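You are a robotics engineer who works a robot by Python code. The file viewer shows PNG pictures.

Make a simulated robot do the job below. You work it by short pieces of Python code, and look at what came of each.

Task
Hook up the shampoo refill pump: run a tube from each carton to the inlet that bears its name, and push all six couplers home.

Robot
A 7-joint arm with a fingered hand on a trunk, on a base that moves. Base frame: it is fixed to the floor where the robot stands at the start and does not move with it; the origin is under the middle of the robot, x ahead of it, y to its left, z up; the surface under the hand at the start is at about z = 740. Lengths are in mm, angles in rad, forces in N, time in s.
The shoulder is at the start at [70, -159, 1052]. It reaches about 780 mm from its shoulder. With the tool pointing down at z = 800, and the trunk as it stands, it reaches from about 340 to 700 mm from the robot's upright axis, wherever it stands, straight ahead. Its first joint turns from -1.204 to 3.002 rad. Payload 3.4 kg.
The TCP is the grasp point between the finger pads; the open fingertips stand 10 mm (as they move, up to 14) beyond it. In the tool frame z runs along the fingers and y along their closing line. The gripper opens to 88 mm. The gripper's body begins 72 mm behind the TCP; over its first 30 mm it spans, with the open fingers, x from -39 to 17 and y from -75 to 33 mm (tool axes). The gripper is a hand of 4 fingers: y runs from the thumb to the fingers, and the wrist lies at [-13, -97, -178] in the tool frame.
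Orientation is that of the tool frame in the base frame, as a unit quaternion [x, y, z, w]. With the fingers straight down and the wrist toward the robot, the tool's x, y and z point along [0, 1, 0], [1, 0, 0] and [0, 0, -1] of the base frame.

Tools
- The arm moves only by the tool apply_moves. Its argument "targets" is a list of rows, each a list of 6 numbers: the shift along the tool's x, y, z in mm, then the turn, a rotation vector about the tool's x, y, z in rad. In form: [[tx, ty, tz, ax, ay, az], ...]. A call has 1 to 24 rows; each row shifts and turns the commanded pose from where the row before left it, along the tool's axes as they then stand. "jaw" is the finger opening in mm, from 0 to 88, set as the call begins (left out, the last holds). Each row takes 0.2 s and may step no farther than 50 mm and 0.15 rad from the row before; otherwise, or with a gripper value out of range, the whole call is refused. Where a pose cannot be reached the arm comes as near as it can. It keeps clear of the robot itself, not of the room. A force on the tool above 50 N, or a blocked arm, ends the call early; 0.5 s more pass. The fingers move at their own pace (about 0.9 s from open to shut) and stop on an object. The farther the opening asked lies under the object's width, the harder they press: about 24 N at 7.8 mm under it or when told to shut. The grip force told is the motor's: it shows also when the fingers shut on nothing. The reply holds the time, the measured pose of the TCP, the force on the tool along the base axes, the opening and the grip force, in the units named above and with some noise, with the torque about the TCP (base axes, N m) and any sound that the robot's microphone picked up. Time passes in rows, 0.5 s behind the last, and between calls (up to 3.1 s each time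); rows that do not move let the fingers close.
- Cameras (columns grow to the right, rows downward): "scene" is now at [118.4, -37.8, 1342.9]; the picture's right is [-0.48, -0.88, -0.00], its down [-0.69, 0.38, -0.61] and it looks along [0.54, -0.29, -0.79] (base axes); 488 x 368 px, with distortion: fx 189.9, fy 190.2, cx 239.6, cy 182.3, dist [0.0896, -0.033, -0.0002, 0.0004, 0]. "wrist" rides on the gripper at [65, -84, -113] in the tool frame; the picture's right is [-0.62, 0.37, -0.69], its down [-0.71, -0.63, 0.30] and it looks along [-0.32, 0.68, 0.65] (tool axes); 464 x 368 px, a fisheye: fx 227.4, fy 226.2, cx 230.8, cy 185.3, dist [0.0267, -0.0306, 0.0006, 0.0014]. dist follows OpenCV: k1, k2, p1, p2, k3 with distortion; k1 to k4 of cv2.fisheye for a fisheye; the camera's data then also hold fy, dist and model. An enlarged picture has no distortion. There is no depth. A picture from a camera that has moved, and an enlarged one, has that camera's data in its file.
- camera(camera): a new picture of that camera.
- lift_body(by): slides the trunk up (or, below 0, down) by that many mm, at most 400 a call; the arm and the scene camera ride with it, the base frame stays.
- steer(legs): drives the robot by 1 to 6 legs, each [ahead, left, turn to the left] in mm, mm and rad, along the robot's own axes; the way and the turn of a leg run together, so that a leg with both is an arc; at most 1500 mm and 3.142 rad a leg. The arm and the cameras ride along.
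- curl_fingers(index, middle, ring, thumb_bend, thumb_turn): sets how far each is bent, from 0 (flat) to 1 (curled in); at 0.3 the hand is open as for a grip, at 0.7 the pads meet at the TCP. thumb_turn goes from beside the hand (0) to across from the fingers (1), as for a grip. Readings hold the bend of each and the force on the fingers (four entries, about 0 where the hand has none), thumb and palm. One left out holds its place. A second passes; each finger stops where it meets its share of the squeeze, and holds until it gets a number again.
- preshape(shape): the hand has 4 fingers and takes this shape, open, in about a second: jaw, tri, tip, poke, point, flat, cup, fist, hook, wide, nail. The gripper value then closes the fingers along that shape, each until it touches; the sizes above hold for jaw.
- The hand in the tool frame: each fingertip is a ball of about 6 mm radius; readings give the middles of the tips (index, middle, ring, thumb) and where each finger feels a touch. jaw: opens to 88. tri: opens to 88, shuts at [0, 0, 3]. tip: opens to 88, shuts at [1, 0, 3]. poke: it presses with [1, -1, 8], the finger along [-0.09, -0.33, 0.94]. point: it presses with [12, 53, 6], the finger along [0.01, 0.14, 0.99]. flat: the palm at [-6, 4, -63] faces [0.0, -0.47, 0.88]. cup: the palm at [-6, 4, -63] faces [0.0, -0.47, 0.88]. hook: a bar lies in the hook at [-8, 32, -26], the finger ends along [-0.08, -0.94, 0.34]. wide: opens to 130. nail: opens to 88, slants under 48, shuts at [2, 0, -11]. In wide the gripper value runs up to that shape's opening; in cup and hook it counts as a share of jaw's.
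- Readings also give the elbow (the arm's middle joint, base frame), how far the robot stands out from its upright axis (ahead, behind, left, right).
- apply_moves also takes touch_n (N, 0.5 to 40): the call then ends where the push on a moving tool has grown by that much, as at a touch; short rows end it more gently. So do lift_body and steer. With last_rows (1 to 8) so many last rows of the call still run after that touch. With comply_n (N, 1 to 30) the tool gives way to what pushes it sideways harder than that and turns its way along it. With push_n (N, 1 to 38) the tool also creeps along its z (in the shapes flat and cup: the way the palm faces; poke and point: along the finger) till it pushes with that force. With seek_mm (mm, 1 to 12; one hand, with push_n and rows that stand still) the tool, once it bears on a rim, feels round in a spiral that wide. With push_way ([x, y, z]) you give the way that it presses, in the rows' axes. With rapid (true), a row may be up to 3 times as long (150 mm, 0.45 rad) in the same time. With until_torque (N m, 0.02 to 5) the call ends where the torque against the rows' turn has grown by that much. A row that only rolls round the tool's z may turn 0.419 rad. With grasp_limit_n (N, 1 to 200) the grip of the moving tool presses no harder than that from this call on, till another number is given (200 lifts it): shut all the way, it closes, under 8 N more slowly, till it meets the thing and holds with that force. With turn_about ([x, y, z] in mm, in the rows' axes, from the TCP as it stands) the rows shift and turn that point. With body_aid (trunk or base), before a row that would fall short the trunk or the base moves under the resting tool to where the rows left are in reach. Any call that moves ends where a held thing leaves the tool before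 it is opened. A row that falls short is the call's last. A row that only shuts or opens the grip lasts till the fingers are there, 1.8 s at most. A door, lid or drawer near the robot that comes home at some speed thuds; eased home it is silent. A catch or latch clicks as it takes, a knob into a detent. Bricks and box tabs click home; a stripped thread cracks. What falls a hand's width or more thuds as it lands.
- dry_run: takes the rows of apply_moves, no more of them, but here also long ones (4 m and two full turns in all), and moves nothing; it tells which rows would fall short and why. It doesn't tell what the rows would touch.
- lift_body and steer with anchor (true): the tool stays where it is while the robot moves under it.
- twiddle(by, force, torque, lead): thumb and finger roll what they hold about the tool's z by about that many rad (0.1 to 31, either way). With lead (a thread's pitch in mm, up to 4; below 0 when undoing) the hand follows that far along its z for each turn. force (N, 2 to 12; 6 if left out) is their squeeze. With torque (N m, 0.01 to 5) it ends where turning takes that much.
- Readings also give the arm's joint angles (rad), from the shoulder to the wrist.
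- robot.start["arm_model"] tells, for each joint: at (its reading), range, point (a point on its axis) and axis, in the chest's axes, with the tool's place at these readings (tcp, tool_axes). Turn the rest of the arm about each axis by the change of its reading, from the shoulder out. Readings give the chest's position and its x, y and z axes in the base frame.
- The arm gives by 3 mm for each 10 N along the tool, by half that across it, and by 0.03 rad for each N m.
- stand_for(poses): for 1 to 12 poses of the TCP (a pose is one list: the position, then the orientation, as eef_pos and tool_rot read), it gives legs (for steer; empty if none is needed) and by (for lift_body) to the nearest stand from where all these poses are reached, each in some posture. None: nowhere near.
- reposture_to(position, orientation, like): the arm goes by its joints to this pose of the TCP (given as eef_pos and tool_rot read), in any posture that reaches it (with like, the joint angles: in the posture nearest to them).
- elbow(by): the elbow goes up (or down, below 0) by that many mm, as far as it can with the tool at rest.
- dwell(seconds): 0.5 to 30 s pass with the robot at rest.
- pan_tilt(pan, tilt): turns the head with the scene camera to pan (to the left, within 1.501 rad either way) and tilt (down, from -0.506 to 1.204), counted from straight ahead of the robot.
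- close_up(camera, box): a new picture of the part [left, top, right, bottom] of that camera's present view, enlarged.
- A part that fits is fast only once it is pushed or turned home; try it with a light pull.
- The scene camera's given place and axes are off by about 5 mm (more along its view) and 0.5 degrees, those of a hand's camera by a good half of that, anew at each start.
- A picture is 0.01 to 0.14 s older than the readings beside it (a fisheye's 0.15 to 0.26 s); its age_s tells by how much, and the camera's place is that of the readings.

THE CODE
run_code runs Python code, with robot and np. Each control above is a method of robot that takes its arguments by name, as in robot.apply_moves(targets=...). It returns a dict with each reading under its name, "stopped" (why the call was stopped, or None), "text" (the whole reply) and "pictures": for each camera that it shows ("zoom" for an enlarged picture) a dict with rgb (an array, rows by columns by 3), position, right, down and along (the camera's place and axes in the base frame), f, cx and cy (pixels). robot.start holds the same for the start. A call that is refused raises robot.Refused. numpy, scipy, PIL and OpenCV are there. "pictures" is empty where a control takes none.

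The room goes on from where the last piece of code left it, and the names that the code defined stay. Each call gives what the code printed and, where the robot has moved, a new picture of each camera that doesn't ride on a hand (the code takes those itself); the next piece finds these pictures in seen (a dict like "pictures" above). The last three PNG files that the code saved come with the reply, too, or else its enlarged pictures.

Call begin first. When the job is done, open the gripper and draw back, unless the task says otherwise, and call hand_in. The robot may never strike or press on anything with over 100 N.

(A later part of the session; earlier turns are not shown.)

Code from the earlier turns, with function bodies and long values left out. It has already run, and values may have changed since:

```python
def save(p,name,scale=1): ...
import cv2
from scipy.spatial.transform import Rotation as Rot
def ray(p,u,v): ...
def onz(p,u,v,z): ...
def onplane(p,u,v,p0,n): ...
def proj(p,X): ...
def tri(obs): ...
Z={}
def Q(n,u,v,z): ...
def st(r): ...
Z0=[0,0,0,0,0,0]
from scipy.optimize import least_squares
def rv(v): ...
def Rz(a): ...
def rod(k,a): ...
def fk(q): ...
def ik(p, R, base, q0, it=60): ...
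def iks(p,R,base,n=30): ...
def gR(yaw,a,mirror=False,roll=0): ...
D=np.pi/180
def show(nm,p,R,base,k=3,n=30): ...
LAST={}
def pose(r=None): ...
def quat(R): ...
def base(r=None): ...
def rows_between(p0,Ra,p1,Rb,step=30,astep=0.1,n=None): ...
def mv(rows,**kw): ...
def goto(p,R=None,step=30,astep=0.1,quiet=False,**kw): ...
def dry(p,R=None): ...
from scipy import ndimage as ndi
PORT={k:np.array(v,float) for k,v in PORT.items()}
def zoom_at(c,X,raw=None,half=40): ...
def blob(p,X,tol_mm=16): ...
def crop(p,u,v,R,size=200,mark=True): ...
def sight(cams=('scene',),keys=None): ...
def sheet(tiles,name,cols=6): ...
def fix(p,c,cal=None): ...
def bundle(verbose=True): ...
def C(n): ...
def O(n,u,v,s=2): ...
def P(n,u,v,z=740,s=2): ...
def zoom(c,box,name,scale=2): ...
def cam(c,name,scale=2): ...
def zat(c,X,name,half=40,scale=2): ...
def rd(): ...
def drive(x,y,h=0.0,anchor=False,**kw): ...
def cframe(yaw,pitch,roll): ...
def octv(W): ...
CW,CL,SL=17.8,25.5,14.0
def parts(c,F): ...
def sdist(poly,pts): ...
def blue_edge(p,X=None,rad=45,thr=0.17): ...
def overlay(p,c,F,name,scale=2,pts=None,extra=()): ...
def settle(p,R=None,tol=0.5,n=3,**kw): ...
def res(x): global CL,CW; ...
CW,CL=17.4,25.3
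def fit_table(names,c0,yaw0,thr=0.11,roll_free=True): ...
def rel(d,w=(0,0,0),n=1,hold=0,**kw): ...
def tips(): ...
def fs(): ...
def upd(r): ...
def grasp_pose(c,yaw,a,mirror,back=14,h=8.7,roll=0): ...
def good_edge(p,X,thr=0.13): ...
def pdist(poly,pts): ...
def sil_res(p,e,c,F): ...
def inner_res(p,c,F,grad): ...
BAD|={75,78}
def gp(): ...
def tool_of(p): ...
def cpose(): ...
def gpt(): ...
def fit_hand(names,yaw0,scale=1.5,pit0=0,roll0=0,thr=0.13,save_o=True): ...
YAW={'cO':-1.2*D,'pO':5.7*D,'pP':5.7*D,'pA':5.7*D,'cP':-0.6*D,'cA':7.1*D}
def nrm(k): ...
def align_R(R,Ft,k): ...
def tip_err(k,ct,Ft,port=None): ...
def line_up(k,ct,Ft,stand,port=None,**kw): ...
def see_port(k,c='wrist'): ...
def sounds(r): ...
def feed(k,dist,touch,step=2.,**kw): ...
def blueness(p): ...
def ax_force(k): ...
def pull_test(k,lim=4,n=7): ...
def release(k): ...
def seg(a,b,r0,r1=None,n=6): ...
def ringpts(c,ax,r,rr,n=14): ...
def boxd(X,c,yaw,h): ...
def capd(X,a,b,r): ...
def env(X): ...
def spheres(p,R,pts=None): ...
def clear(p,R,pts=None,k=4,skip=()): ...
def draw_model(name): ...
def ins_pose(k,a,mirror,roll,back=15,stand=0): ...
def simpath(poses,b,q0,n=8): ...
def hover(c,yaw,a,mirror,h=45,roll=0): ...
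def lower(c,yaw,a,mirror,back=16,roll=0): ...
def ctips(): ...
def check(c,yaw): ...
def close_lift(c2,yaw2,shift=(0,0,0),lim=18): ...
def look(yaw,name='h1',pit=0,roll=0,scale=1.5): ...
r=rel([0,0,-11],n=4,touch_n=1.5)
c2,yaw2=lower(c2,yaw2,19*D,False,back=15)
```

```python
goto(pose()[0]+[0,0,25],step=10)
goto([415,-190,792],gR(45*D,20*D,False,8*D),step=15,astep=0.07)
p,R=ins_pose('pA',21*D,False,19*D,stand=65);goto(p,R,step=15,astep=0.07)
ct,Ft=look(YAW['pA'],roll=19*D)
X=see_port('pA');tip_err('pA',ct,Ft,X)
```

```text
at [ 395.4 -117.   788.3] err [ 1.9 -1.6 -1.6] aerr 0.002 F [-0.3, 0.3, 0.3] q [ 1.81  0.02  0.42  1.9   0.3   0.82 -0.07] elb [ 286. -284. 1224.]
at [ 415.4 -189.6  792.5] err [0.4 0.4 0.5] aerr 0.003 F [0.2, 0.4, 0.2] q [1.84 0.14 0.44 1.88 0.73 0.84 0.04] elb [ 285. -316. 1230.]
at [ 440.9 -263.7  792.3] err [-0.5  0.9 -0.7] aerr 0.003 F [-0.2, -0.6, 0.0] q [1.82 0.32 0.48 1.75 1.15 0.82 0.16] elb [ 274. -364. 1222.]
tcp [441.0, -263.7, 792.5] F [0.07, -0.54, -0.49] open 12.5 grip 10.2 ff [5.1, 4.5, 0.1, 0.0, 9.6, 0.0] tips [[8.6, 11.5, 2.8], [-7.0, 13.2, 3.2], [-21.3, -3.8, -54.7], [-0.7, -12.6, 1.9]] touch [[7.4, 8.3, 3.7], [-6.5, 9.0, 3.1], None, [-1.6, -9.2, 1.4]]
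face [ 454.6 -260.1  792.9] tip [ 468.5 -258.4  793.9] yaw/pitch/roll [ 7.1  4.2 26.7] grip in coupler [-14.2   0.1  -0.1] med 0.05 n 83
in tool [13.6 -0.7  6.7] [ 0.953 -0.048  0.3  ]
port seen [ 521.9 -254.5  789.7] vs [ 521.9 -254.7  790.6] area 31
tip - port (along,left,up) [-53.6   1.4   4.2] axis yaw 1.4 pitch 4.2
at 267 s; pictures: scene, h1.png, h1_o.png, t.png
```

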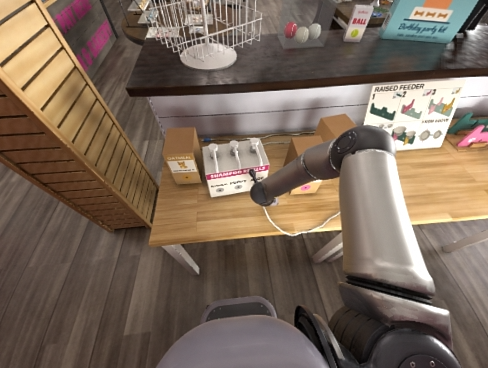

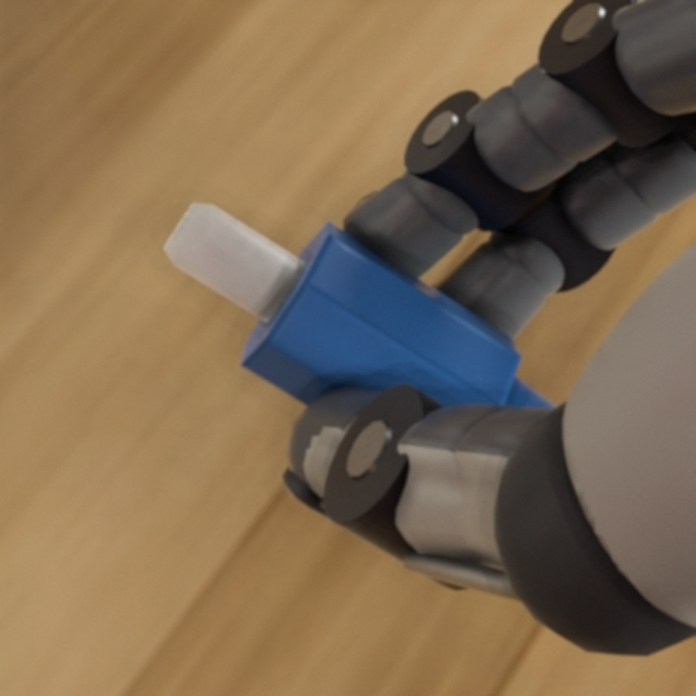

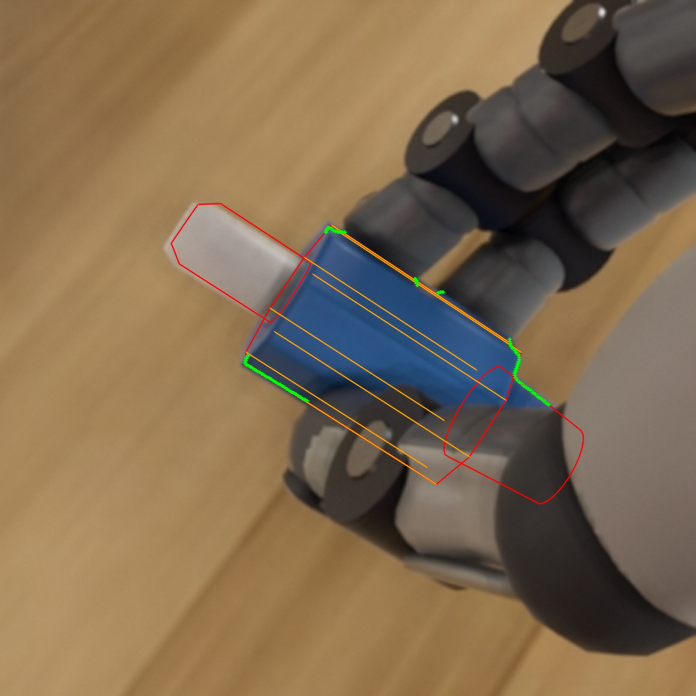

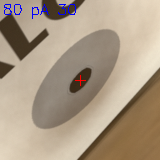

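```python
def model_samples(p,c,F):
    V=octv(CW);o=F.T@(p['position']-c);S=[]
    nrms=np.stack([np.cos((np.arange(8)+1)*45*D),np.sin((np.arange(8)+1)*45*D)],1)
    vis=(nrms@o[1:])>CW/2;fv=o[0]>0;rvs=o[0]<-CL
    def add(a,b,kind,n):
        for t in np.linspace(.12,.88,n): S.append((np.array(a)*(1-t)+np.array(b)*t,np.array(b)-np.array(a),kind))
    for k in range(8):
        k2=(k+1)%8
        if vis[k] or vis[k-1]: add([0,*V[k]],[-CL,*V[k]],'in' if vis[k] and vis[k-1] else 'sil',14)
        if vis[k] or fv: add([0,*V[k]],[0,*V[k2]],'in' if vis[k] and fv else 'sil',5)
        if vis[k] or rvs: add([-CL,*V[k]],[-CL,*V[k2]],'in' if vis[k] and rvs else 'sil',5)
    a0=np.arctan2(o[2],o[1])
    for sg in(-1,1):
        u=np.array([np.cos(a0+sg*np.pi/2),np.sin(a0+sg*np.pi/2)])
        add([0,*(4*u)],[SL-2,*(4*u)],'stem',10);add([-CL,*(5.9*u)],[-CL-12.2,*(4.85*u)],'boot',8)
    def arc(x,r,kind,lo,hi,n):
        for a in np.linspace(a0+lo,a0+hi,n): S.append((np.array([x,r*np.cos(a),r*np.sin(a)]),np.array([0,-np.sin(a),np.cos(a)]),kind))
    if fv: arc(0,4,'base',-1.3,1.3,12)
    if rvs: arc(-CL-12.2,3.05,'base',-1.3,1.3,10);arc(-CL-12.2,4.85,'boot',1.6,4.68,14)
    return S
def track(name,c,F,g,iters=5):
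    p=C(name);img=cv2.GaussianBlur(np.sqrt(p['rgb'].astype(np.float32))*16,(0,0),0.8);b=blueness(p);H,W=b.shape
    Sm=lambda a,q:ndi.map_coordinates(a,[q[...,1],q[...,0]],order=1,mode='nearest')
    s=p['f']/np.dot(c-p['position'],p['along']);lum=p['rgb'].min(2).astype(float)
    for it in range(iters):
        S=model_samples(p,c,F);L=np.array([q[0] for q in S]);Tn=np.array([q[1] for q in S]);kind=np.array([q[2] for q in S])
        u=proj(p,c+L@F.T);t=proj(p,c+(L+.01*Tn)@F.T)-u;t/=np.linalg.norm(t,axis=1)[:,None];n=np.c_[-t[:,1],t[:,0]]
        w=(1.0,0.8,0.6,0.5,0.4)[min(it,4)]*s;offs=np.linspace(-w,w,41)
        q=u[:,None]+offs[None,:,None]*n[:,None];prof=np.stack([(Sm(img[...,ch],q)+Sm(img[...,ch],q+1.5*t[:,None])+Sm(img[...,ch],q-1.5*t[:,None]))/3 for ch in range(3)],2)
        gr=np.linalg.norm(np.gradient(prof,offs,axis=1),axis=2);j=gr.argmax(1);gm=gr.max(1);m=u+offs[j][:,None]*n
        b1,b2=Sm(b,m+2.5*n),Sm(b,m-2.5*n);l1,l2=Sm(lum,m+2.5*n),Sm(lum,m-2.5*n)
        bl=(b1>.12).astype(int)+(b2>.12)
        ok=(j>1)&(j<39)&(gm>1.0)&(u>3).all(1)&(u[:,0]<W-3)&(u[:,1]<H-3)
        ok&=np.where(kind=='in',bl==2,np.where(kind=='stem',(np.maximum(l1,l2)>120)&(bl==0),np.where(kind=='base',(bl==1)&(np.maximum(l1,l2)>90),bl==1)))
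        pa=[proj(p,x) for x in parts(c,F)];o=F.T@(p['position']-c)
        body=np.isin(kind,['in','sil'])
        if o[0]>0: ok&=~(body&(sdist(pa[2],u)<2))
        if o[0]<-CL: ok&=~(body&(sdist(pa[1],u)<2))
        if o[0]<0: ok&=~((kind=='stem')&(sdist(pa[0],u)<2))
        if o[0]>-CL: ok&=~((kind=='boot')&(sdist(pa[0],u)<2))
        wt=np.clip(gm/4,0.4,1)
        def rr(x):
            c1=c+x[:3];F1=F@rv(x[3:]);a=((proj(p,c1+L[ok]@F1.T)-m[ok])*n[ok]).sum(1)/s;f=0.15
            l=F1.T@(g-c1);return np.r_[wt[ok]*np.sign(a)*f*np.sqrt(np.log1p((a/f)**2)),l[1]*0.7,l[2]*0.05]
        x=least_squares(rr,np.zeros(6),x_scale=[1,1,1,.05,.05,.05]).x;c=c+x[:3];F=F@rv(x[3:])
    return c,F,m[ok],float(np.sum(wt[ok]*np.exp(-(rr(x)[:-2]/wt[ok]/0.12)**2)))
def refine(name,ct,Ft,scale=1.5):
    p0,R=tool_of(Z[name]);g=p0+R@gpt();best=None
    for dp in (0,-.08,.08):
        for dr in (0,-.15,.15):
            F=R@Ft@rv([dr,dp,0]);c=p0+R@ct;mid=c-13*(R@Ft)[:,0];out=track(name,mid+13*F[:,0],F,g)
            if best is None or out[3]>best[3]: best=out
    c,F,m,sc=best;e=Rot.from_matrix(F).as_euler('ZYX')/D*[1,-1,1]
    print('refined tip',(c+SL*F[:,0]).round(1),'yaw/pitch/roll',e.round(1),'grip',(F.T@(g-c)).round(1),'score %.0f of %d'%(sc,len(m)))
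    overlay(C(name),c,F,name+'_o',scale,m);return R.T@(c-p0),R.T@F
SL=14.4
ct,Ft=refine('h1',ct,Ft,2);tip_err('pA',ct,Ft,X)
```

```text
refined tip [ 469.1 -257.8  793.6] yaw/pitch/roll [ 8.   3.6 19.5] grip [-14.5   0.1  -0.1] score 62 of 83
tip - port (along,left,up) [-52.9   1.9   3.9] axis yaw 2.3 pitch 3.6
at 267 s; pictures: h1_o.png
```

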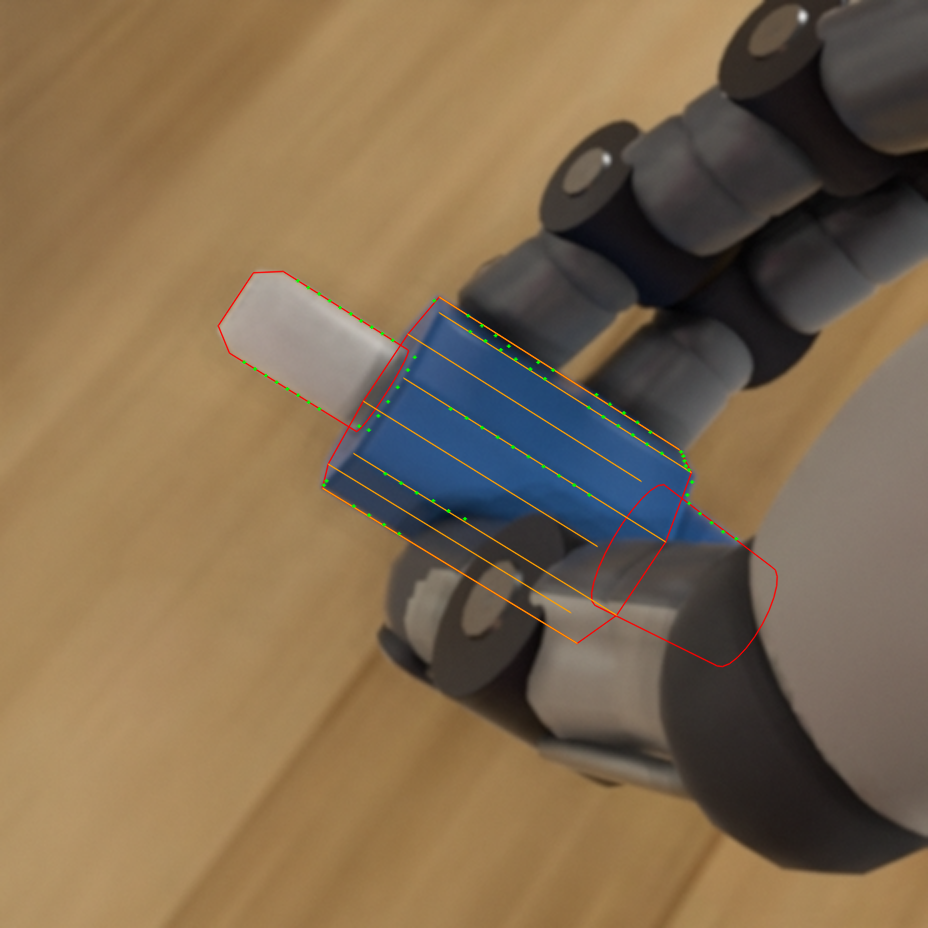

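```python
def look(yaw,name='h1',pit=0,roll=0,scale=1.5,prev=None):
    rd();fs();p0,R=cpose();mir=(R[:,0]@cframe(yaw,0,0)[:,0])<0
    zat('wrist',p0+R@gpt()+(-8 if mir else 5)*cframe(yaw,0,0)[:,0],name,45 if mir else 56,scale)
    import os;os.remove(name+'.png')
    ct,Ft=fit_hand([name],yaw,pit0=pit,roll0=roll,save_o=False)
    ct,Ft=refine(name,ct,Ft,scale);print('in tool',ct.round(1),Ft[:,0],'a_eff %.1f'%(np.arcsin(Ft[2,0])/D));return ct,Ft
mv([Z0]*5,jaw=0,grasp_limit_n=19);upd(robot.dwell(seconds=2))
ct,Ft=look(YAW['pA'],roll=19*D);tip_err('pA',ct,Ft,X)
```

```text
tcp [440.9, -263.7, 792.5] F [0.18, 0.14, -0.52] open 11.4 grip 13.3 ff [6.9, 5.4, 0.1, 0.1, 12.3, 0.0] tips [[7.2, 11.8, 3.4], [-7.6, 12.6, 3.6], [-21.3, -3.8, -54.7], [-2.0, -13.2, 3.2]] touch [[7.5, 7.9, 4.1], [-8.1, 9.3, 2.6], None, [0.2, -9.4, 2.3]]
face [ 454.2 -260.   792.1] tip [ 468.5 -258.5  792.5] yaw/pitch/roll [ 6.1  1.8 31.2] grip in coupler [-14.6   0.   -1. ] med 0.05 n 84
refined tip [ 468.5 -258.6  791.6] yaw/pitch/roll [ 5.6 -0.  23.7] grip [-14.5   0.1  -1. ] score 57 of 78
in tool [12.8 -0.4  7.6] [ 0.933 -0.     0.359] a_eff 21.0
tip - port (along,left,up) [-53.6   1.2   1.9] axis yaw -0.1 pitch -0.0
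at 270 s; pictures: scene, h1_o.png
```

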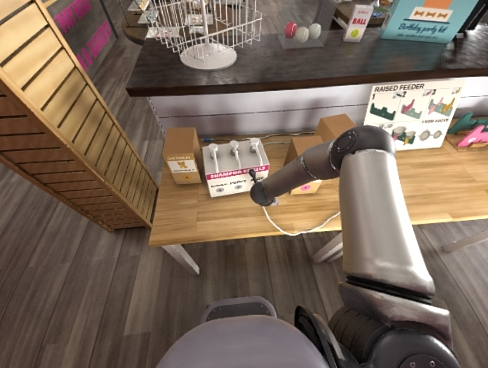

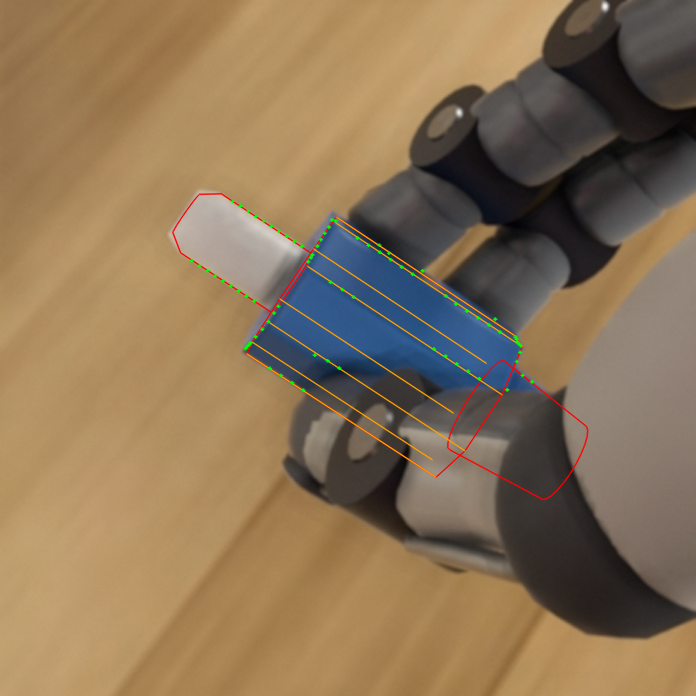

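```python
line_up('pA',ct,Ft,15,X,touch_n=3)
p0,R=cpose();print(clear(p0,R),clear(p0+29*nrm('pA'),R))
X=see_port('pA')
ct,Ft=look(YAW['pA'],roll=19*D);tip_err('pA',ct,Ft,X)
zat('scene',PORT['pA']+[-20,30,140],'s',30,1.5)
```

```text
tip - port (along,left,up) [-14.2  -0.3  -1.3] axis yaw 0.1 pitch -0.1
[(13, 'cam', 'spout'), (22, 'strut', 'spout'), (28, 'cam', 'pump'), (33, 'fing', 'pump')] [(4, 'fing', 'pump'), (12, 'flange', 'spout'), (12, 'thumb', 'pump'), (13, 'cam', 'spout')]
port seen [ 521.1 -246.   829.6] vs [ 521.9 -254.7  790.6] area 33
tcp [479.8, -261.2, 792.0] F [0.19, -0.37, 0.32] open 11.2 grip 13.7 ff [7.4, 5.6, 0.1, 0.1, 13.0, 0.1] tips [[8.0, 10.9, 3.5], [-7.7, 12.5, 2.2], [-21.3, -3.8, -54.7], [-0.6, -12.5, 2.2]] touch [[7.0, 8.0, 3.6], [-7.4, 8.7, 2.9], None, [0.3, -9.4, 2.7]]
face [ 494.  -257.4  789.3] tip [ 508.3 -255.6  789.7] yaw/pitch/roll [ 7.2  1.9 25.9] grip in coupler [-14.4   0.   -0.3] med 0.06 n 79
refined tip [ 508.7 -254.6  791.7] yaw/pitch/roll [ 9.   4.7 19.2] grip [-15.   -0.1  -0.8] score 50 of 66
in tool [14.3 -1.7  6.3] [ 0.951 -0.08   0.3  ] a_eff 17.5
tip - port (along,left,up) [-13.2  -7.3 -37.9] axis yaw 3.3 pitch 4.7
at 273 s; pictures: scene, t.png, h1_o.png, s.png
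```

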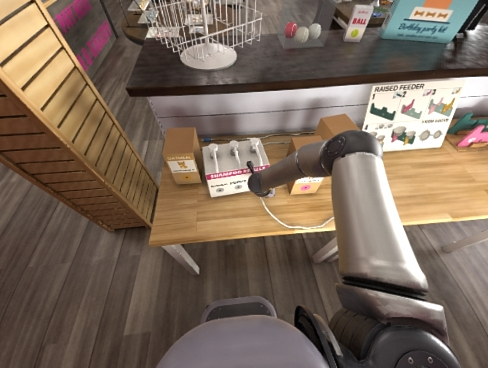

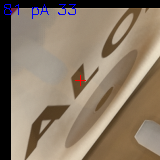

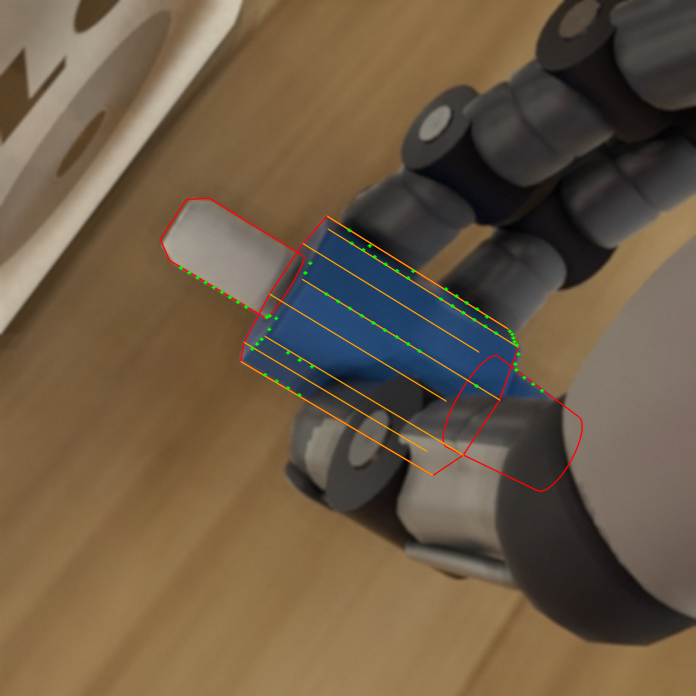

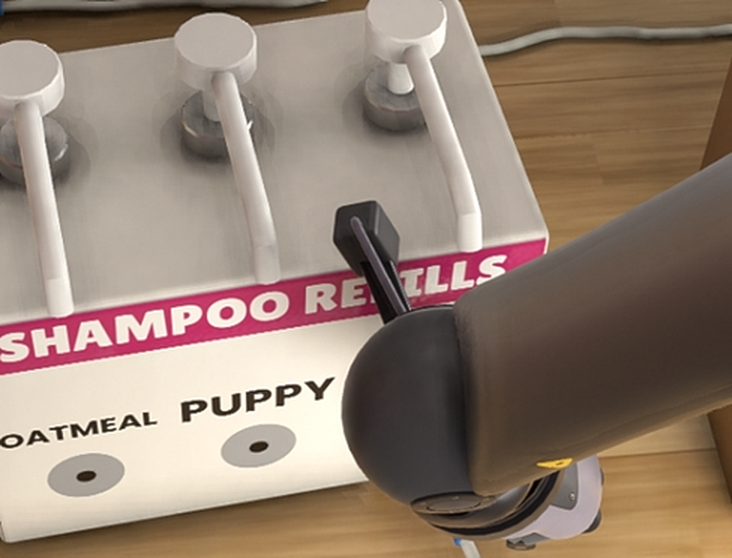

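```python
BAD|={81}
X=np.array([521.9,-254.5,790.2])
o,d=ray(*O('h1',82,143,1.5));print('port at z=790.2:',o+d*(790.2-o[2])/d[2])
e=tip_err('pA',ct,Ft,X);Fp=cframe(YAW['pA'],0,0)
rel(Fp@[9,-e[1],-e[2]+0.6],w=Rz(YAW['pA'])@[0,1.0*D,-1.5*D],n=3,touch_n=3);rd();e=tip_err('pA',ct,Ft,X)
```

```text
port at z=790.2: [ 521.958 -255.086  790.2  ]
tip - port (along,left,up) [-13.2   1.2   1.5] axis yaw 3.3 pitch 4.7
tip - port (along,left,up) [-5.2 -0.3  2. ] axis yaw 2.0 pitch 3.7
at 275 s; pictures: scene
```

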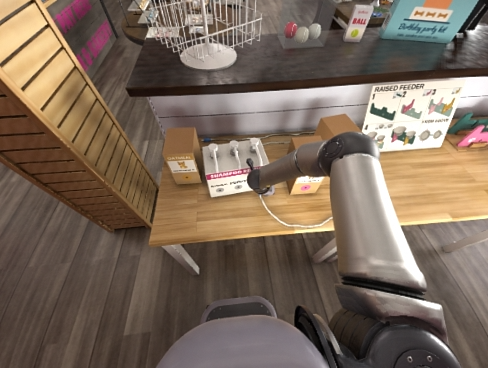

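```python
r=rel(Fp@[12,0,-1.2],n=6,touch_n=3);print(r['stopped'],r['ft_force']);sounds(r);rd();print(ax_force('pA'));tip_err('pA',ct,Ft,X)
ct2,Ft2=look(YAW['pA'],roll=19*D);tip_err('pA',ct2,Ft2,X)
```

```text
stopped in row 6: the force on the tool changed by as much as was asked; the commanded pose now lies on the row's line, as far along as the tool got [-0.8, 1.0, 0.8]
[-1.103  0.532  0.53 ]
tip - port (along,left,up) [ 5.3 -1.2  0.8] axis yaw 2.2 pitch 3.7
tcp [497.6, -260.2, 791.0] F [-1.4, 0.17, -0.28] open 11.2 grip 13.8 ff [7.1, 6.1, 0.1, 0.0, 13.6, 0.1] tips [[7.8, 10.4, 2.6], [-7.1, 12.1, 3.0], [-21.3, -3.8, -54.7], [-0.4, -12.8, 3.1]] touch [[7.0, 7.0, 3.2], [-6.8, 7.6, 3.5], None, [-0.3, -9.8, 3.1]]
face [ 512.7 -257.2  789.8] tip [ 526.9 -255.6  790.9] yaw/pitch/roll [ 6.4  4.3 25.1] grip in coupler [-14.3   0.1  -0.6] med 0.04 n 63
refined tip [ 527.4 -254.9  791.8] yaw/pitch/roll [ 7.6  4.6 18.7] grip [-14.9  -0.2  -1.3] score 46 of 62
in tool [14.5 -2.1  5.9] [ 0.956 -0.08   0.284] a_eff 16.5
tip - port (along,left,up) [ 5.4 -0.9  1.6] axis yaw 1.9 pitch 4.6
at 278 s; pictures: scene, h1_o.png
```

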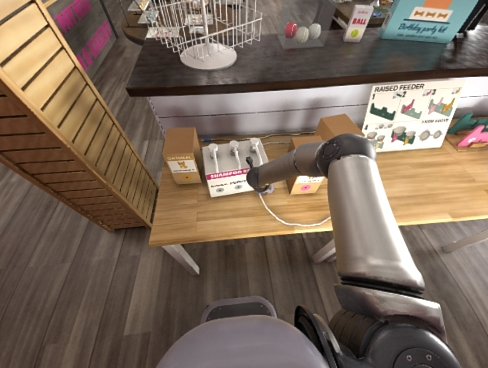

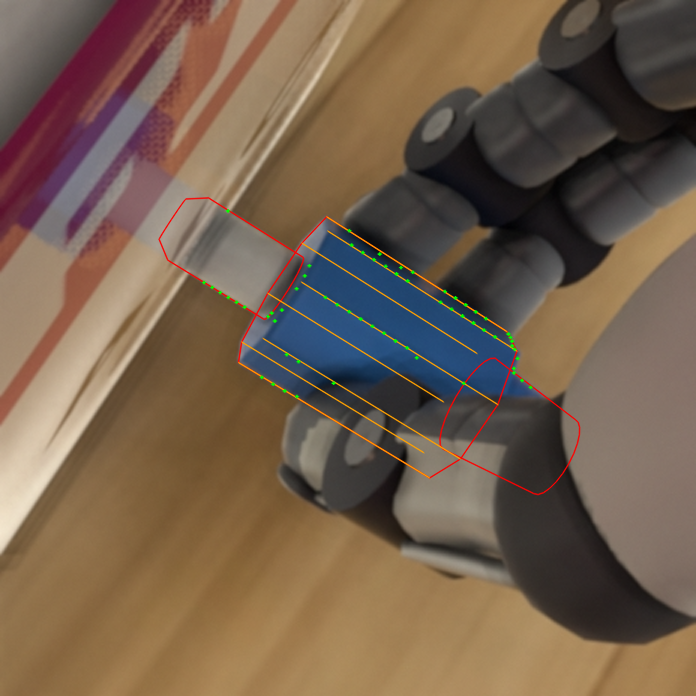

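```python
def push_home(k,ct,Ft,X,nmax=8,fmax=16):
    Fp=cframe(YAW[k],0,0)
    for i in range(nmax):
        f=ax_force(k)
        r=rel(Fp@[2.5,np.clip(f[1]*.2,-.7,.7),np.clip(f[2]*.2,-.7,.7)],n=2,touch_n=10);txt=r['text'];sounds(r)
        if r['stopped']: print(r['stopped'])
        r=rd();sounds(r);txt+=r['text'];f=ax_force(k);print('f',f.round(1),'T',LAST['torque'],'grip',LAST['grasp_force'],'tips x',[t[0] for t in LAST['fingertips']],end=' ');tip_err(k,ct,Ft,X)
        if 'snap' in txt or 'click' in txt: return True
        if f[0]<-fmax: return False
    return False
ok=push_home('pA',ct2,Ft2,X);print(ok)
zat('wrist',X-10*nrm('pA'),'g1',50,1.5)
```

```text
f [-3.9  0.7  0.5] T [0.03, -0.04, 0.02] grip 19.2 tips x [6.5, -7.8, -21.3, -1.1] tip - port (along,left,up) [ 5.3 -2.   1.7] axis yaw 1.7 pitch 4.6
f [-6.4  0.4  0.4] T [0.02, -0.01, 0.04] grip 18.9 tips x [6.5, -7.8, -21.3, -0.1] tip - port (along,left,up) [ 7.4 -0.4  2.3] axis yaw 1.7 pitch 4.5
f [-6.7 -0.2  0.8] T [-0.02, 0.03, -0.01] grip 19.4 tips x [7.0, -7.8, -21.3, -0.1] tip - port (along,left,up) [8.6 0.3 1.9] axis yaw 1.6 pitch 4.4
f [-9.7  1.2  1.4] T [-0.02, 0.04, 0.03] grip 18.9 tips x [7.0, -7.8, -21.3, -0.1] tip - port (along,left,up) [10.3  0.3  3.1] axis yaw 1.7 pitch 4.4
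f [-13.2   0.6   0.2] T [0.0, 0.07, 0.02] grip 18.7 tips x [7.0, -7.8, -21.3, -2.0] tip - port (along,left,up) [10.7 -0.5  3.2] axis yaw 1.7 pitch 4.3
f [-15.9  -0.5   2.2] T [0.03, 0.07, -0.05] grip 19.7 tips x [5.7, -7.0, -21.3, -3.9] tip - port (along,left,up) [12.7 -0.3  2.3] axis yaw 1.5 pitch 4.1
f [-16.4  -0.4   2.2] T [0.0, 0.05, 0.0] grip 19.0 tips x [8.3, -9.7, -21.3, -4.6] tip - port (along,left,up) [15.4 -0.8  2.1] axis yaw 1.5 pitch 4.2
False
at 288 s; pictures: scene, g1.png
```

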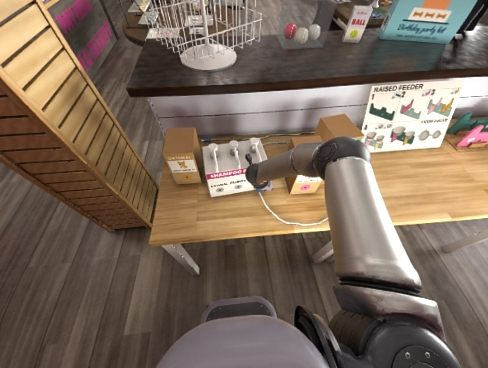

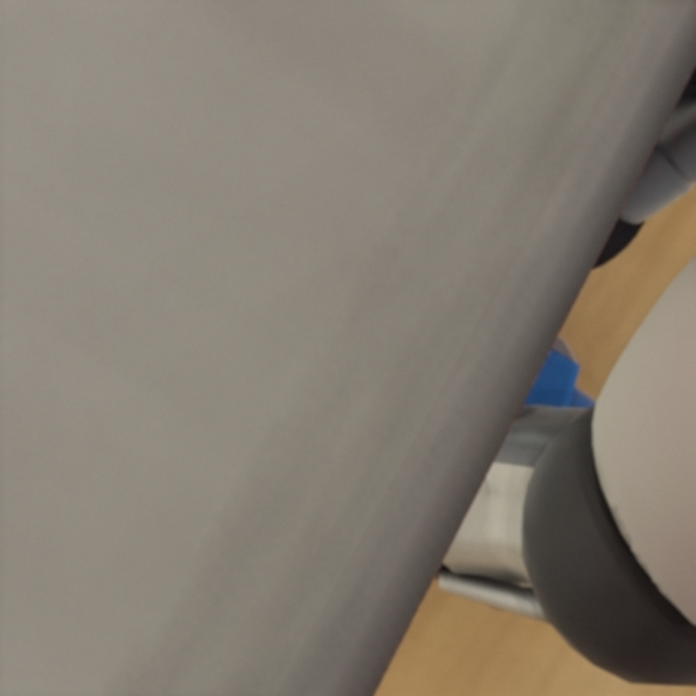

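```python
rd();fs();print(LAST['torque']);Fp=cframe(YAW['pA'],0,0)
print(((ctips()-X)@Fp)[[0,1,3]].round(1))
p0,R=cpose();print([None if t is None else ((p0+R@np.array(t)-X)@Fp).round(1) for t in LAST['touch']])
see_port('pP','scene');see_port('pO','scene')
# rear corner of the body
o,d=ray(*O('g1',579,367,1.5));print(((o+d*(796-o[2])/d[2]-X)@Fp).round(1))
p=C('g1');overlay(p,p0+R@ct2,R@Ft2,'o',1.5)
```

```text
tcp [508.1, -260.6, 791.7] F [-15.7, -1.64, 2.14] open 10.7 grip 18.9 ff [9.7, 9.6, 0.0, 0.1, 20.6, 0.0] tips [[8.3, 10.6, 3.1], [-8.7, 10.9, 2.3], [-21.3, -3.8, -54.7], [-4.6, -13.1, 2.0]] touch [[6.8, 7.0, 3.2], [-8.9, 7.9, 1.7], None, [-5.1, -10.1, 1.9]]
[0.01, 0.07, 0.07]
[[ -6.2 -13.2  -2.4]
 [-22.5 -11.3  -7.2]
 [-18.   10.7   2.2]]
[array([-7.5, -9.5, -1.8]), array([-22.8,  -8.6,  -5.7]), None, array([-18.6,   7.9,   1.2])]
port seen [ 514.2 -175.2  790. ] vs [ 514.2 -175.1  790.1] area 30
port seen [506.1 -95.6 790.1] vs [506.1 -95.4 789.9] area 31
[-30.8  -8.2   5.8]
at 288 s; pictures: scene, t.png, o.png
```

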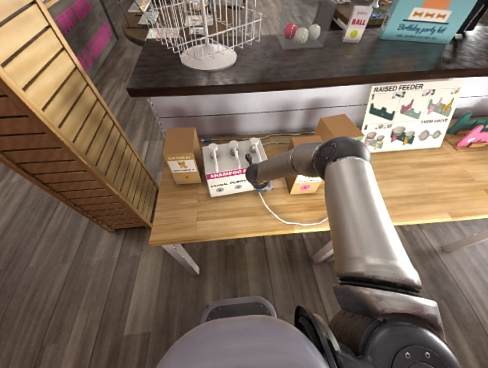

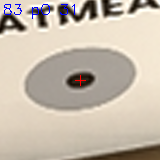

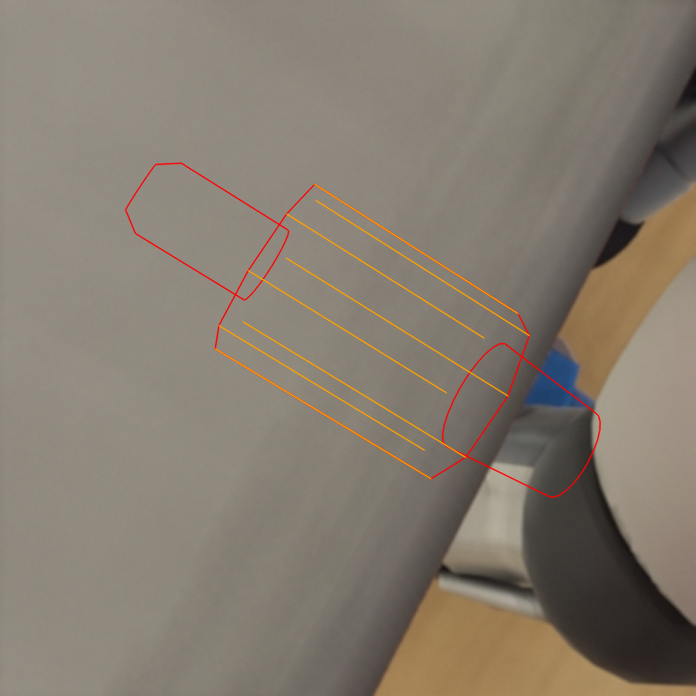

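```python
def unload(k,lim=-1.5,n=8):
    Fp=cframe(YAW[k],0,0)
    for i in range(n):
        f=ax_force(k)
        if f[0]>lim: break
        r=rel(Fp@[np.clip(f[0]*.3,-3,-1),np.clip(f[1]*.2,-.7,.7),np.clip(f[2]*.2,-.7,.7)]);sounds(r);rd();print(ax_force(k).round(1),end=' ')
unload('pA')
r=mv([Z0]*4,jaw=34);sounds(r);rd();fs()
r=rel(Fp@[-30,0,8],n=5,touch_n=3);print(r['stopped']);rd()
zat('wrist',X-20*nrm('pA'),'g1',60,1.5)
```

```text
[-10.8  -0.4   1.1] [-7.2  1.3 -0.1] [-4.7  2.1 -0.6] [-3.1  0.9  0.8] [-1.1  0.4  1.2] tcp [505.4, -257.7, 792.3] F [0.07, -0.32, -0.19] open 32.6 grip 0.1 ff [0.0, 0.1, 0.0, 0.0, 0.1, 0.0] tips [[7.6, 22.6, 3.7], [-6.8, 23.3, 4.1], [-20.8, -5.5, -46.5], [-0.1, -23.0, 2.5]] touch None
None
at 299 s; pictures: scene, g1.png
```

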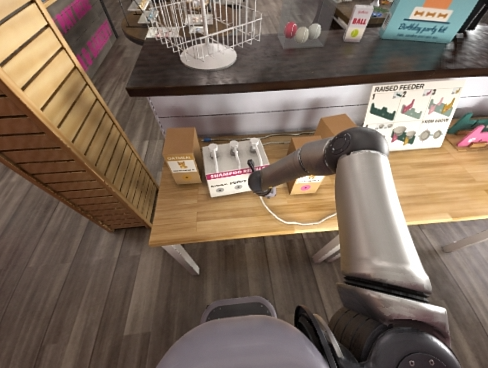

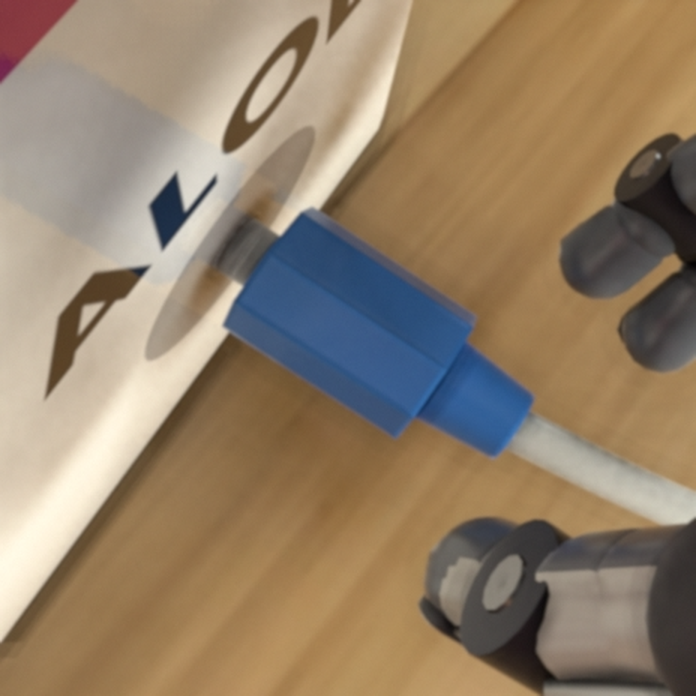

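```python
def fit_seated(name,k,gap=3,roll0=0,scale=1.5,X=None):
    X=PORT[k] if X is None else X
    p=C(name);e=good_edge(p,X-(gap+15)*nrm(k));best=None
    def un(x):
        F=cframe(x[3],x[4],x[5]);m=X+cframe(YAW[k],0,0)@[0,x[1],x[2]];return m-x[0]*F[:,0],F
    for r0 in (0,15*D,30*D):
        x=np.array([gap,0,0,YAW[k],0,roll0+r0])
        for f in (2,0.25):
            def rr(x):
                a=sil_res(p,e,*un(x));return np.r_[np.sign(a)*f*np.sqrt(np.log1p((a/f)**2)),x[1]*.7,x[2]*.7,(x[3]-YAW[k])*3,x[4]*3]
            s=least_squares(rr,x,x_scale=[1,1,1,.05,.05,.05]);x=s.x
        if best is None or s.cost<best.cost: best=s
    x=best.x;c,F=un(x);print(k,'gap %.1f off (%.1f,%.1f) yaw %.1f pitch %.1f roll %.1f'%(x[0],x[1],x[2],(x[3]-YAW[k])/D,x[4]/D,x[5]/D))
    overlay(p,c,F,name+'_o',scale,e);return c,F
cs,Fs=fit_seated('g1','pA',5)
for a in (40,50,60): print(a,[(ro,clear(*ins_pose('pA',a*D,False,ro*D,back=29),k=1)[0]) for ro in (0,10,19)])
```

```text
pA gap 5.3 off (-0.1,0.3) yaw -0.6 pitch 1.4 roll 28.0
40 [(0, (11, 'cam', 'spout')), (10, (10, 'cam', 'spout')), (19, (24, 'fing', 'pump'))]
50 [(0, (26, 'fing', 'pump')), (10, (26, 'fing', 'pump')), (19, (26, 'fing', 'pump'))]
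60 [(0, (28, 'fing', 'pump')), (10, (28, 'fing', 'pump')), (19, (28, 'fing', 'pump'))]
at 299 s; pictures: g1_o.png
```

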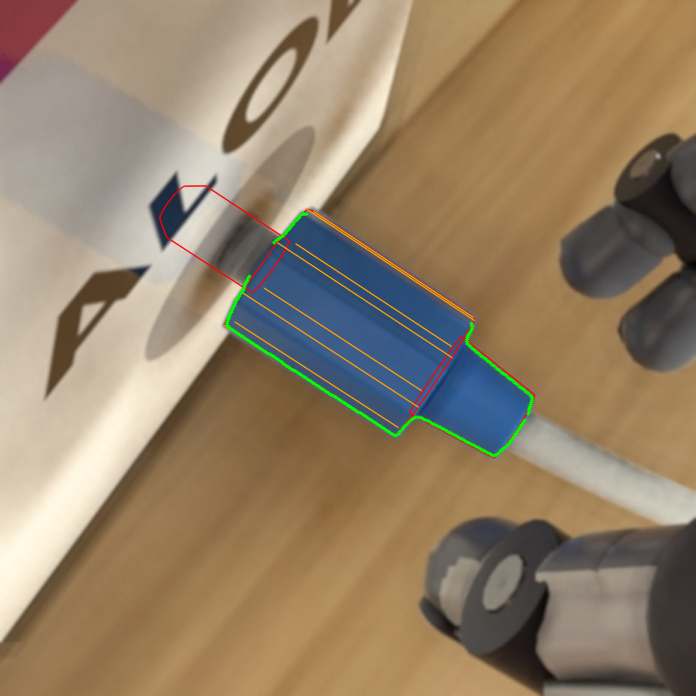

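```python
def cgoto(p,R,step=10,astep=0.05,**kw):
    p0,Ra=cpose();rows=rows_between(p0,Ra,np.array(p,float),R,step,astep)
    for i in range(0,len(rows),24):
        r=mv(rows[i:i+24],**kw);sounds(r)
        if r['stopped']: print('STOP',r['stopped']);break
    rd();print('err',(cpose()[0]-p).round(1),'F',LAST['mean force'])
p,R=ins_pose('pA',43*D,False,19*D,back=37.5)
cgoto(p+Fp@[-20,8,32],R,touch_n=3)
upd(robot.preshape(shape='tip'));mv([Z0]*4,jaw=28);rd()
cgoto(p,R,step=6,touch_n=3);fs()
print(((ctips()-X)@Fp)[[0,3]].round(1))
zat('wrist',X-25*nrm('pA'),'g1',55,1.5)
```

```text
err [0.9 0.9 0.3] F [0.43, 0.01, -0.23]
err [ 0.7 -0.5  1.7] F [0.2, -0.12, 0.27]
tcp [483.1, -260.9, 794.5] F [0.2, -0.12, 0.27] open 26.7 grip 0.1 ff [0.1, 0.1, 0.0, 0.0, 0.0, 0.0] tips [[0.1, 20.3, 2.6], [-6.5, -2.5, -39.2], [-20.4, -6.2, -46.6], [-0.1, -20.0, 1.9]] touch None
[[-37.1 -21.   -4.3]
 [-37.7  17.    8.9]]
at 307 s; pictures: scene, g1.png
```

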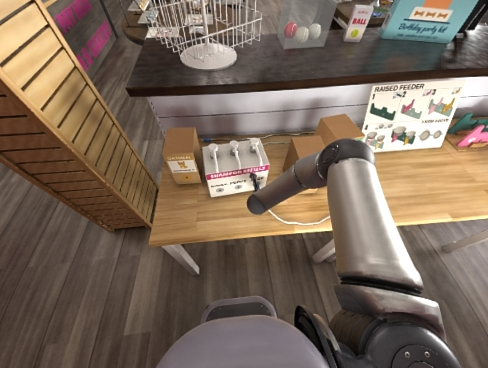

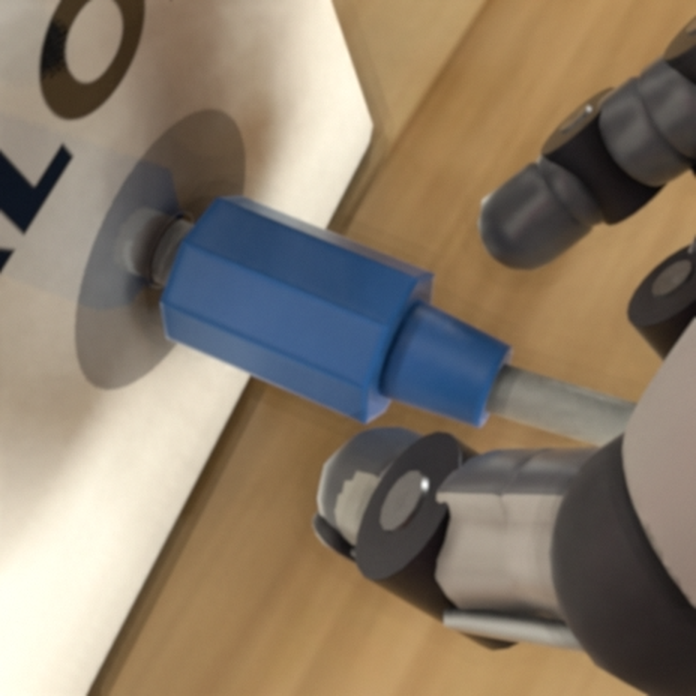

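```python
def mid_err(c,F,back):
    m=ctips()[[0,3]].mean(0);return F.T@(m-(c-back*F[:,0]))
for i in range(2):
    e=Fs@mid_err(cs,Fs,32.5)
    if np.linalg.norm(e)<1.0: break
    rel(-e*(1 if i==0 else .6));rd();print((Fp.T@Fs@mid_err(cs,Fs,32.5)).round(1))
mv([Z0]*6,jaw=0,grasp_limit_n=16);rd();fs();print(((ctips()-X)@Fp)[[0,3]].round(1),ax_force('pA'))
zat('wrist',X-25*nrm('pA'),'g1',55,1.5)
```

```text
[0.4 0.6 0.1]
tcp [482.5, -259.2, 790.9] F [-0.17, -2.0, 0.09] open 3.7 grip 16.1 ff [16.6, 0.0, 0.0, 0.1, 14.0, 0.0] tips [[1.5, 7.2, 3.3], [-7.0, -1.7, -49.2], [-21.2, -4.6, -54.9], [0.1, -10.3, 1.6]] touch [[1.0, 4.3, 3.7], None, None, [0.0, -6.3, 2.1]]
[[-35.7  -6.6  -2.2]
 [-37.8   9.9   3.7]] [-0.368 -1.973  0.09 ]
at 311 s; pictures: scene, g1.png
```

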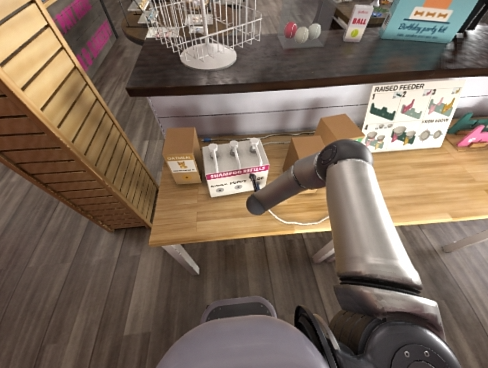

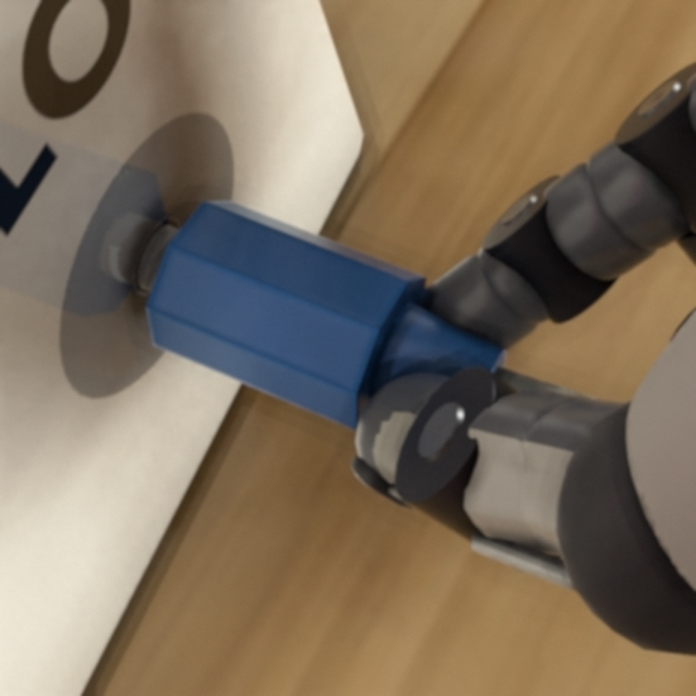

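```python
def push2(k,X,nmax=9,fmax=22,step=2.5):
    Fp=cframe(YAW[k],0,0)
    for i in range(nmax):
        f=ax_force(k)
        r=rel(Fp@[step,np.clip(f[1]*.25,-.8,.8),np.clip(f[2]*.25,-.8,.8)],n=2,touch_n=10);txt=r['text'];sounds(r)
        if r['stopped']: print(r['stopped'])
        r=rd();sounds(r);txt+=r['text'];f=ax_force(k);print('f',f.round(1),'grip',LAST['grasp_force'],'open',LAST['opening'],'tips',((ctips()-X)@Fp)[[0,3]].round(1).tolist())
        if 'snap' in txt or 'click' in txt: return True
        if f[0]<-fmax or LAST['opening']>11: return False
    return False
print(push2('pA',X))
zat('wrist',X-20*nrm('pA'),'g1',55,1.5)
```

```text
f [-2.9 -0.8 -0. ] grip 15.5 open 3.7 tips [[-35.0, -7.1, -3.2], [-37.2, 9.4, 2.7]]
f [-6.  -1.1 -0.2] grip 15.8 open 3.7 tips [[-35.0, -7.2, -3.7], [-38.2, 8.6, 0.3]]
f [-10.2  -1.5   0. ] grip 15.8 open 3.7 tips [[-33.7, -7.8, -3.6], [-37.5, 8.7, 0.2]]
f [-12.4  -1.1   0.6] grip 15.5 open 3.5 tips [[-35.1, -8.9, -3.7], [-38.9, 7.6, 0.0]]
f [-15.8  -2.1   0.5] grip 16.2 open 3.5 tips [[-33.9, -7.9, -3.7], [-37.6, 8.6, 0.0]]
f [-17.9  -1.6   0.3] grip 15.3 open 3.5 tips [[-32.5, -9.4, -3.2], [-36.5, 5.6, -0.9]]
f [-20.8  -1.    0.6] grip 16.4 open 3.5 tips [[-31.9, -9.0, -3.1], [-35.9, 6.0, -0.8]]
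f [-27.2  -1.3   0.7] grip 15.9 open 3.5 tips [[-30.3, -9.4, -2.7], [-34.9, 6.9, 0.7]]
False
at 322 s; pictures: scene, g1.png
```

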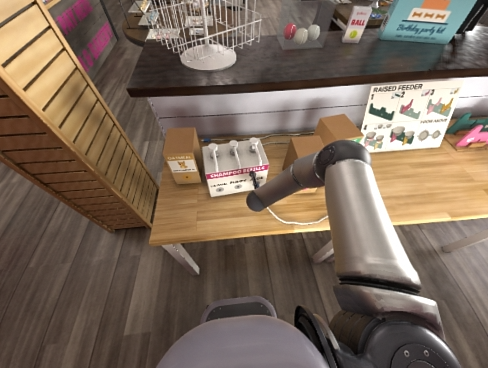

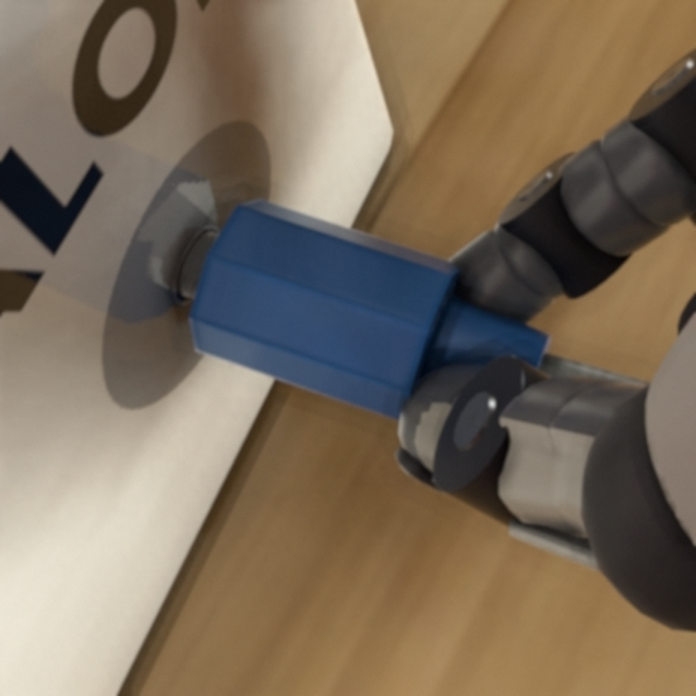

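```python
see_port('pP','scene');see_port('pO','scene')
cs2,Fs2=fit_seated('g1','pA',4);print(cs2,cs)
print(LAST['text'])
unload('pA',n=10);fs()
see_port('pP','scene')
zat('wrist',X-12*nrm('pA'),'g2',40,2);cs2,Fs2=fit_seated('g2','pA',4)
```

```text
port seen [ 514.2 -175.2  790. ] vs [ 514.2 -175.1  790.1] area 29
port seen [506.1 -95.6 790.1] vs [506.1 -95.4 789.9] area 31
pA gap 2.5 off (-0.4,-0.1) yaw 3.0 pitch 3.1 roll 21.7
[ 519.464 -255.512  790.439] [ 516.684 -255.244  790.783]
time_s: 321.5
eef_pos: [488.9, -262.0, 792.1]
tool_rot: [0.922, -0.016, 0.349, -0.168]
ft_force: [-26.9, -3.7, 0.6]
mean force: [-26.92, -3.99, 0.67]
torque: [0.0, 0.11, -0.13]
opening: 3.5
grasp_force: 15.9
shape: tip
bend: [0.67, 1.0, 1.0, 0.66, 1.0]
finger forces: [32.4, 0.0, 0.0, 0.0, 16.8, 0.1]
fingertips: [[1.5, 7.2, 3.3], [-7.0, -1.7, -49.2], [-21.2, -4.6, -54.9], [-3.3, -9.2, 1.7]]
touch: [[3.0, 5.4, 4.7], -, -, [-2.6, -5.2, 1.9]]
joint angles: [1.689, 0.265, 0.494, 1.639, 0.756, 0.939, 0.656]
elbow: [286.2, -353.1, 1186.2]
trunk travel left (down, up): [-804.0, 36.0]
robot x, y, heading: [-63.6, -128.5, -0.008]
stands out: [562.0, 247.0, 235.0, 290.0]
chest position: [-65.0, -131.9, 1180.7]
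chest axes: [[1.0, -0.0085, 0.0044], [0.0085, 1.0, 0.0017], [-0.0044, -0.0016, 1.0]]
head pan, tilt: [-0.098, 0.949]
[-23.2  -2.    0.8] [-18.5  -1.4   0.2] [-13.5  -0.4   1.5] [-8.   0.3  0. ] [-4.8 -0.2  0.1] [-2.8 -0.1  1.1] [-0.3 -0.4  1.1] tcp [484.8, -261.7, 790.9] F [-0.25, -0.41, 1.13] open 3.0 grip 15.6 ff [17.3, 0.0, 0.1, 0.0, 16.0, 0.0] tips [[1.5, 7.2, 3.3], [-7.0, -1.7, -49.2], [-21.2, -4.6, -54.9], [-1.8, -9.8, 1.4]] touch [[0.8, 3.3, 3.7], None, None, [-1.0, -5.9, 2.6]]
port seen [ 514.2 -175.2  790. ] vs [ 514.2 -175.1  790.1] area 30
pA gap 4.6 off (-1.0,0.2) yaw 2.0 pitch 0.0 roll -5.0
at 329 s; pictures: scene, t.png, g2.png, g2_o.png
```

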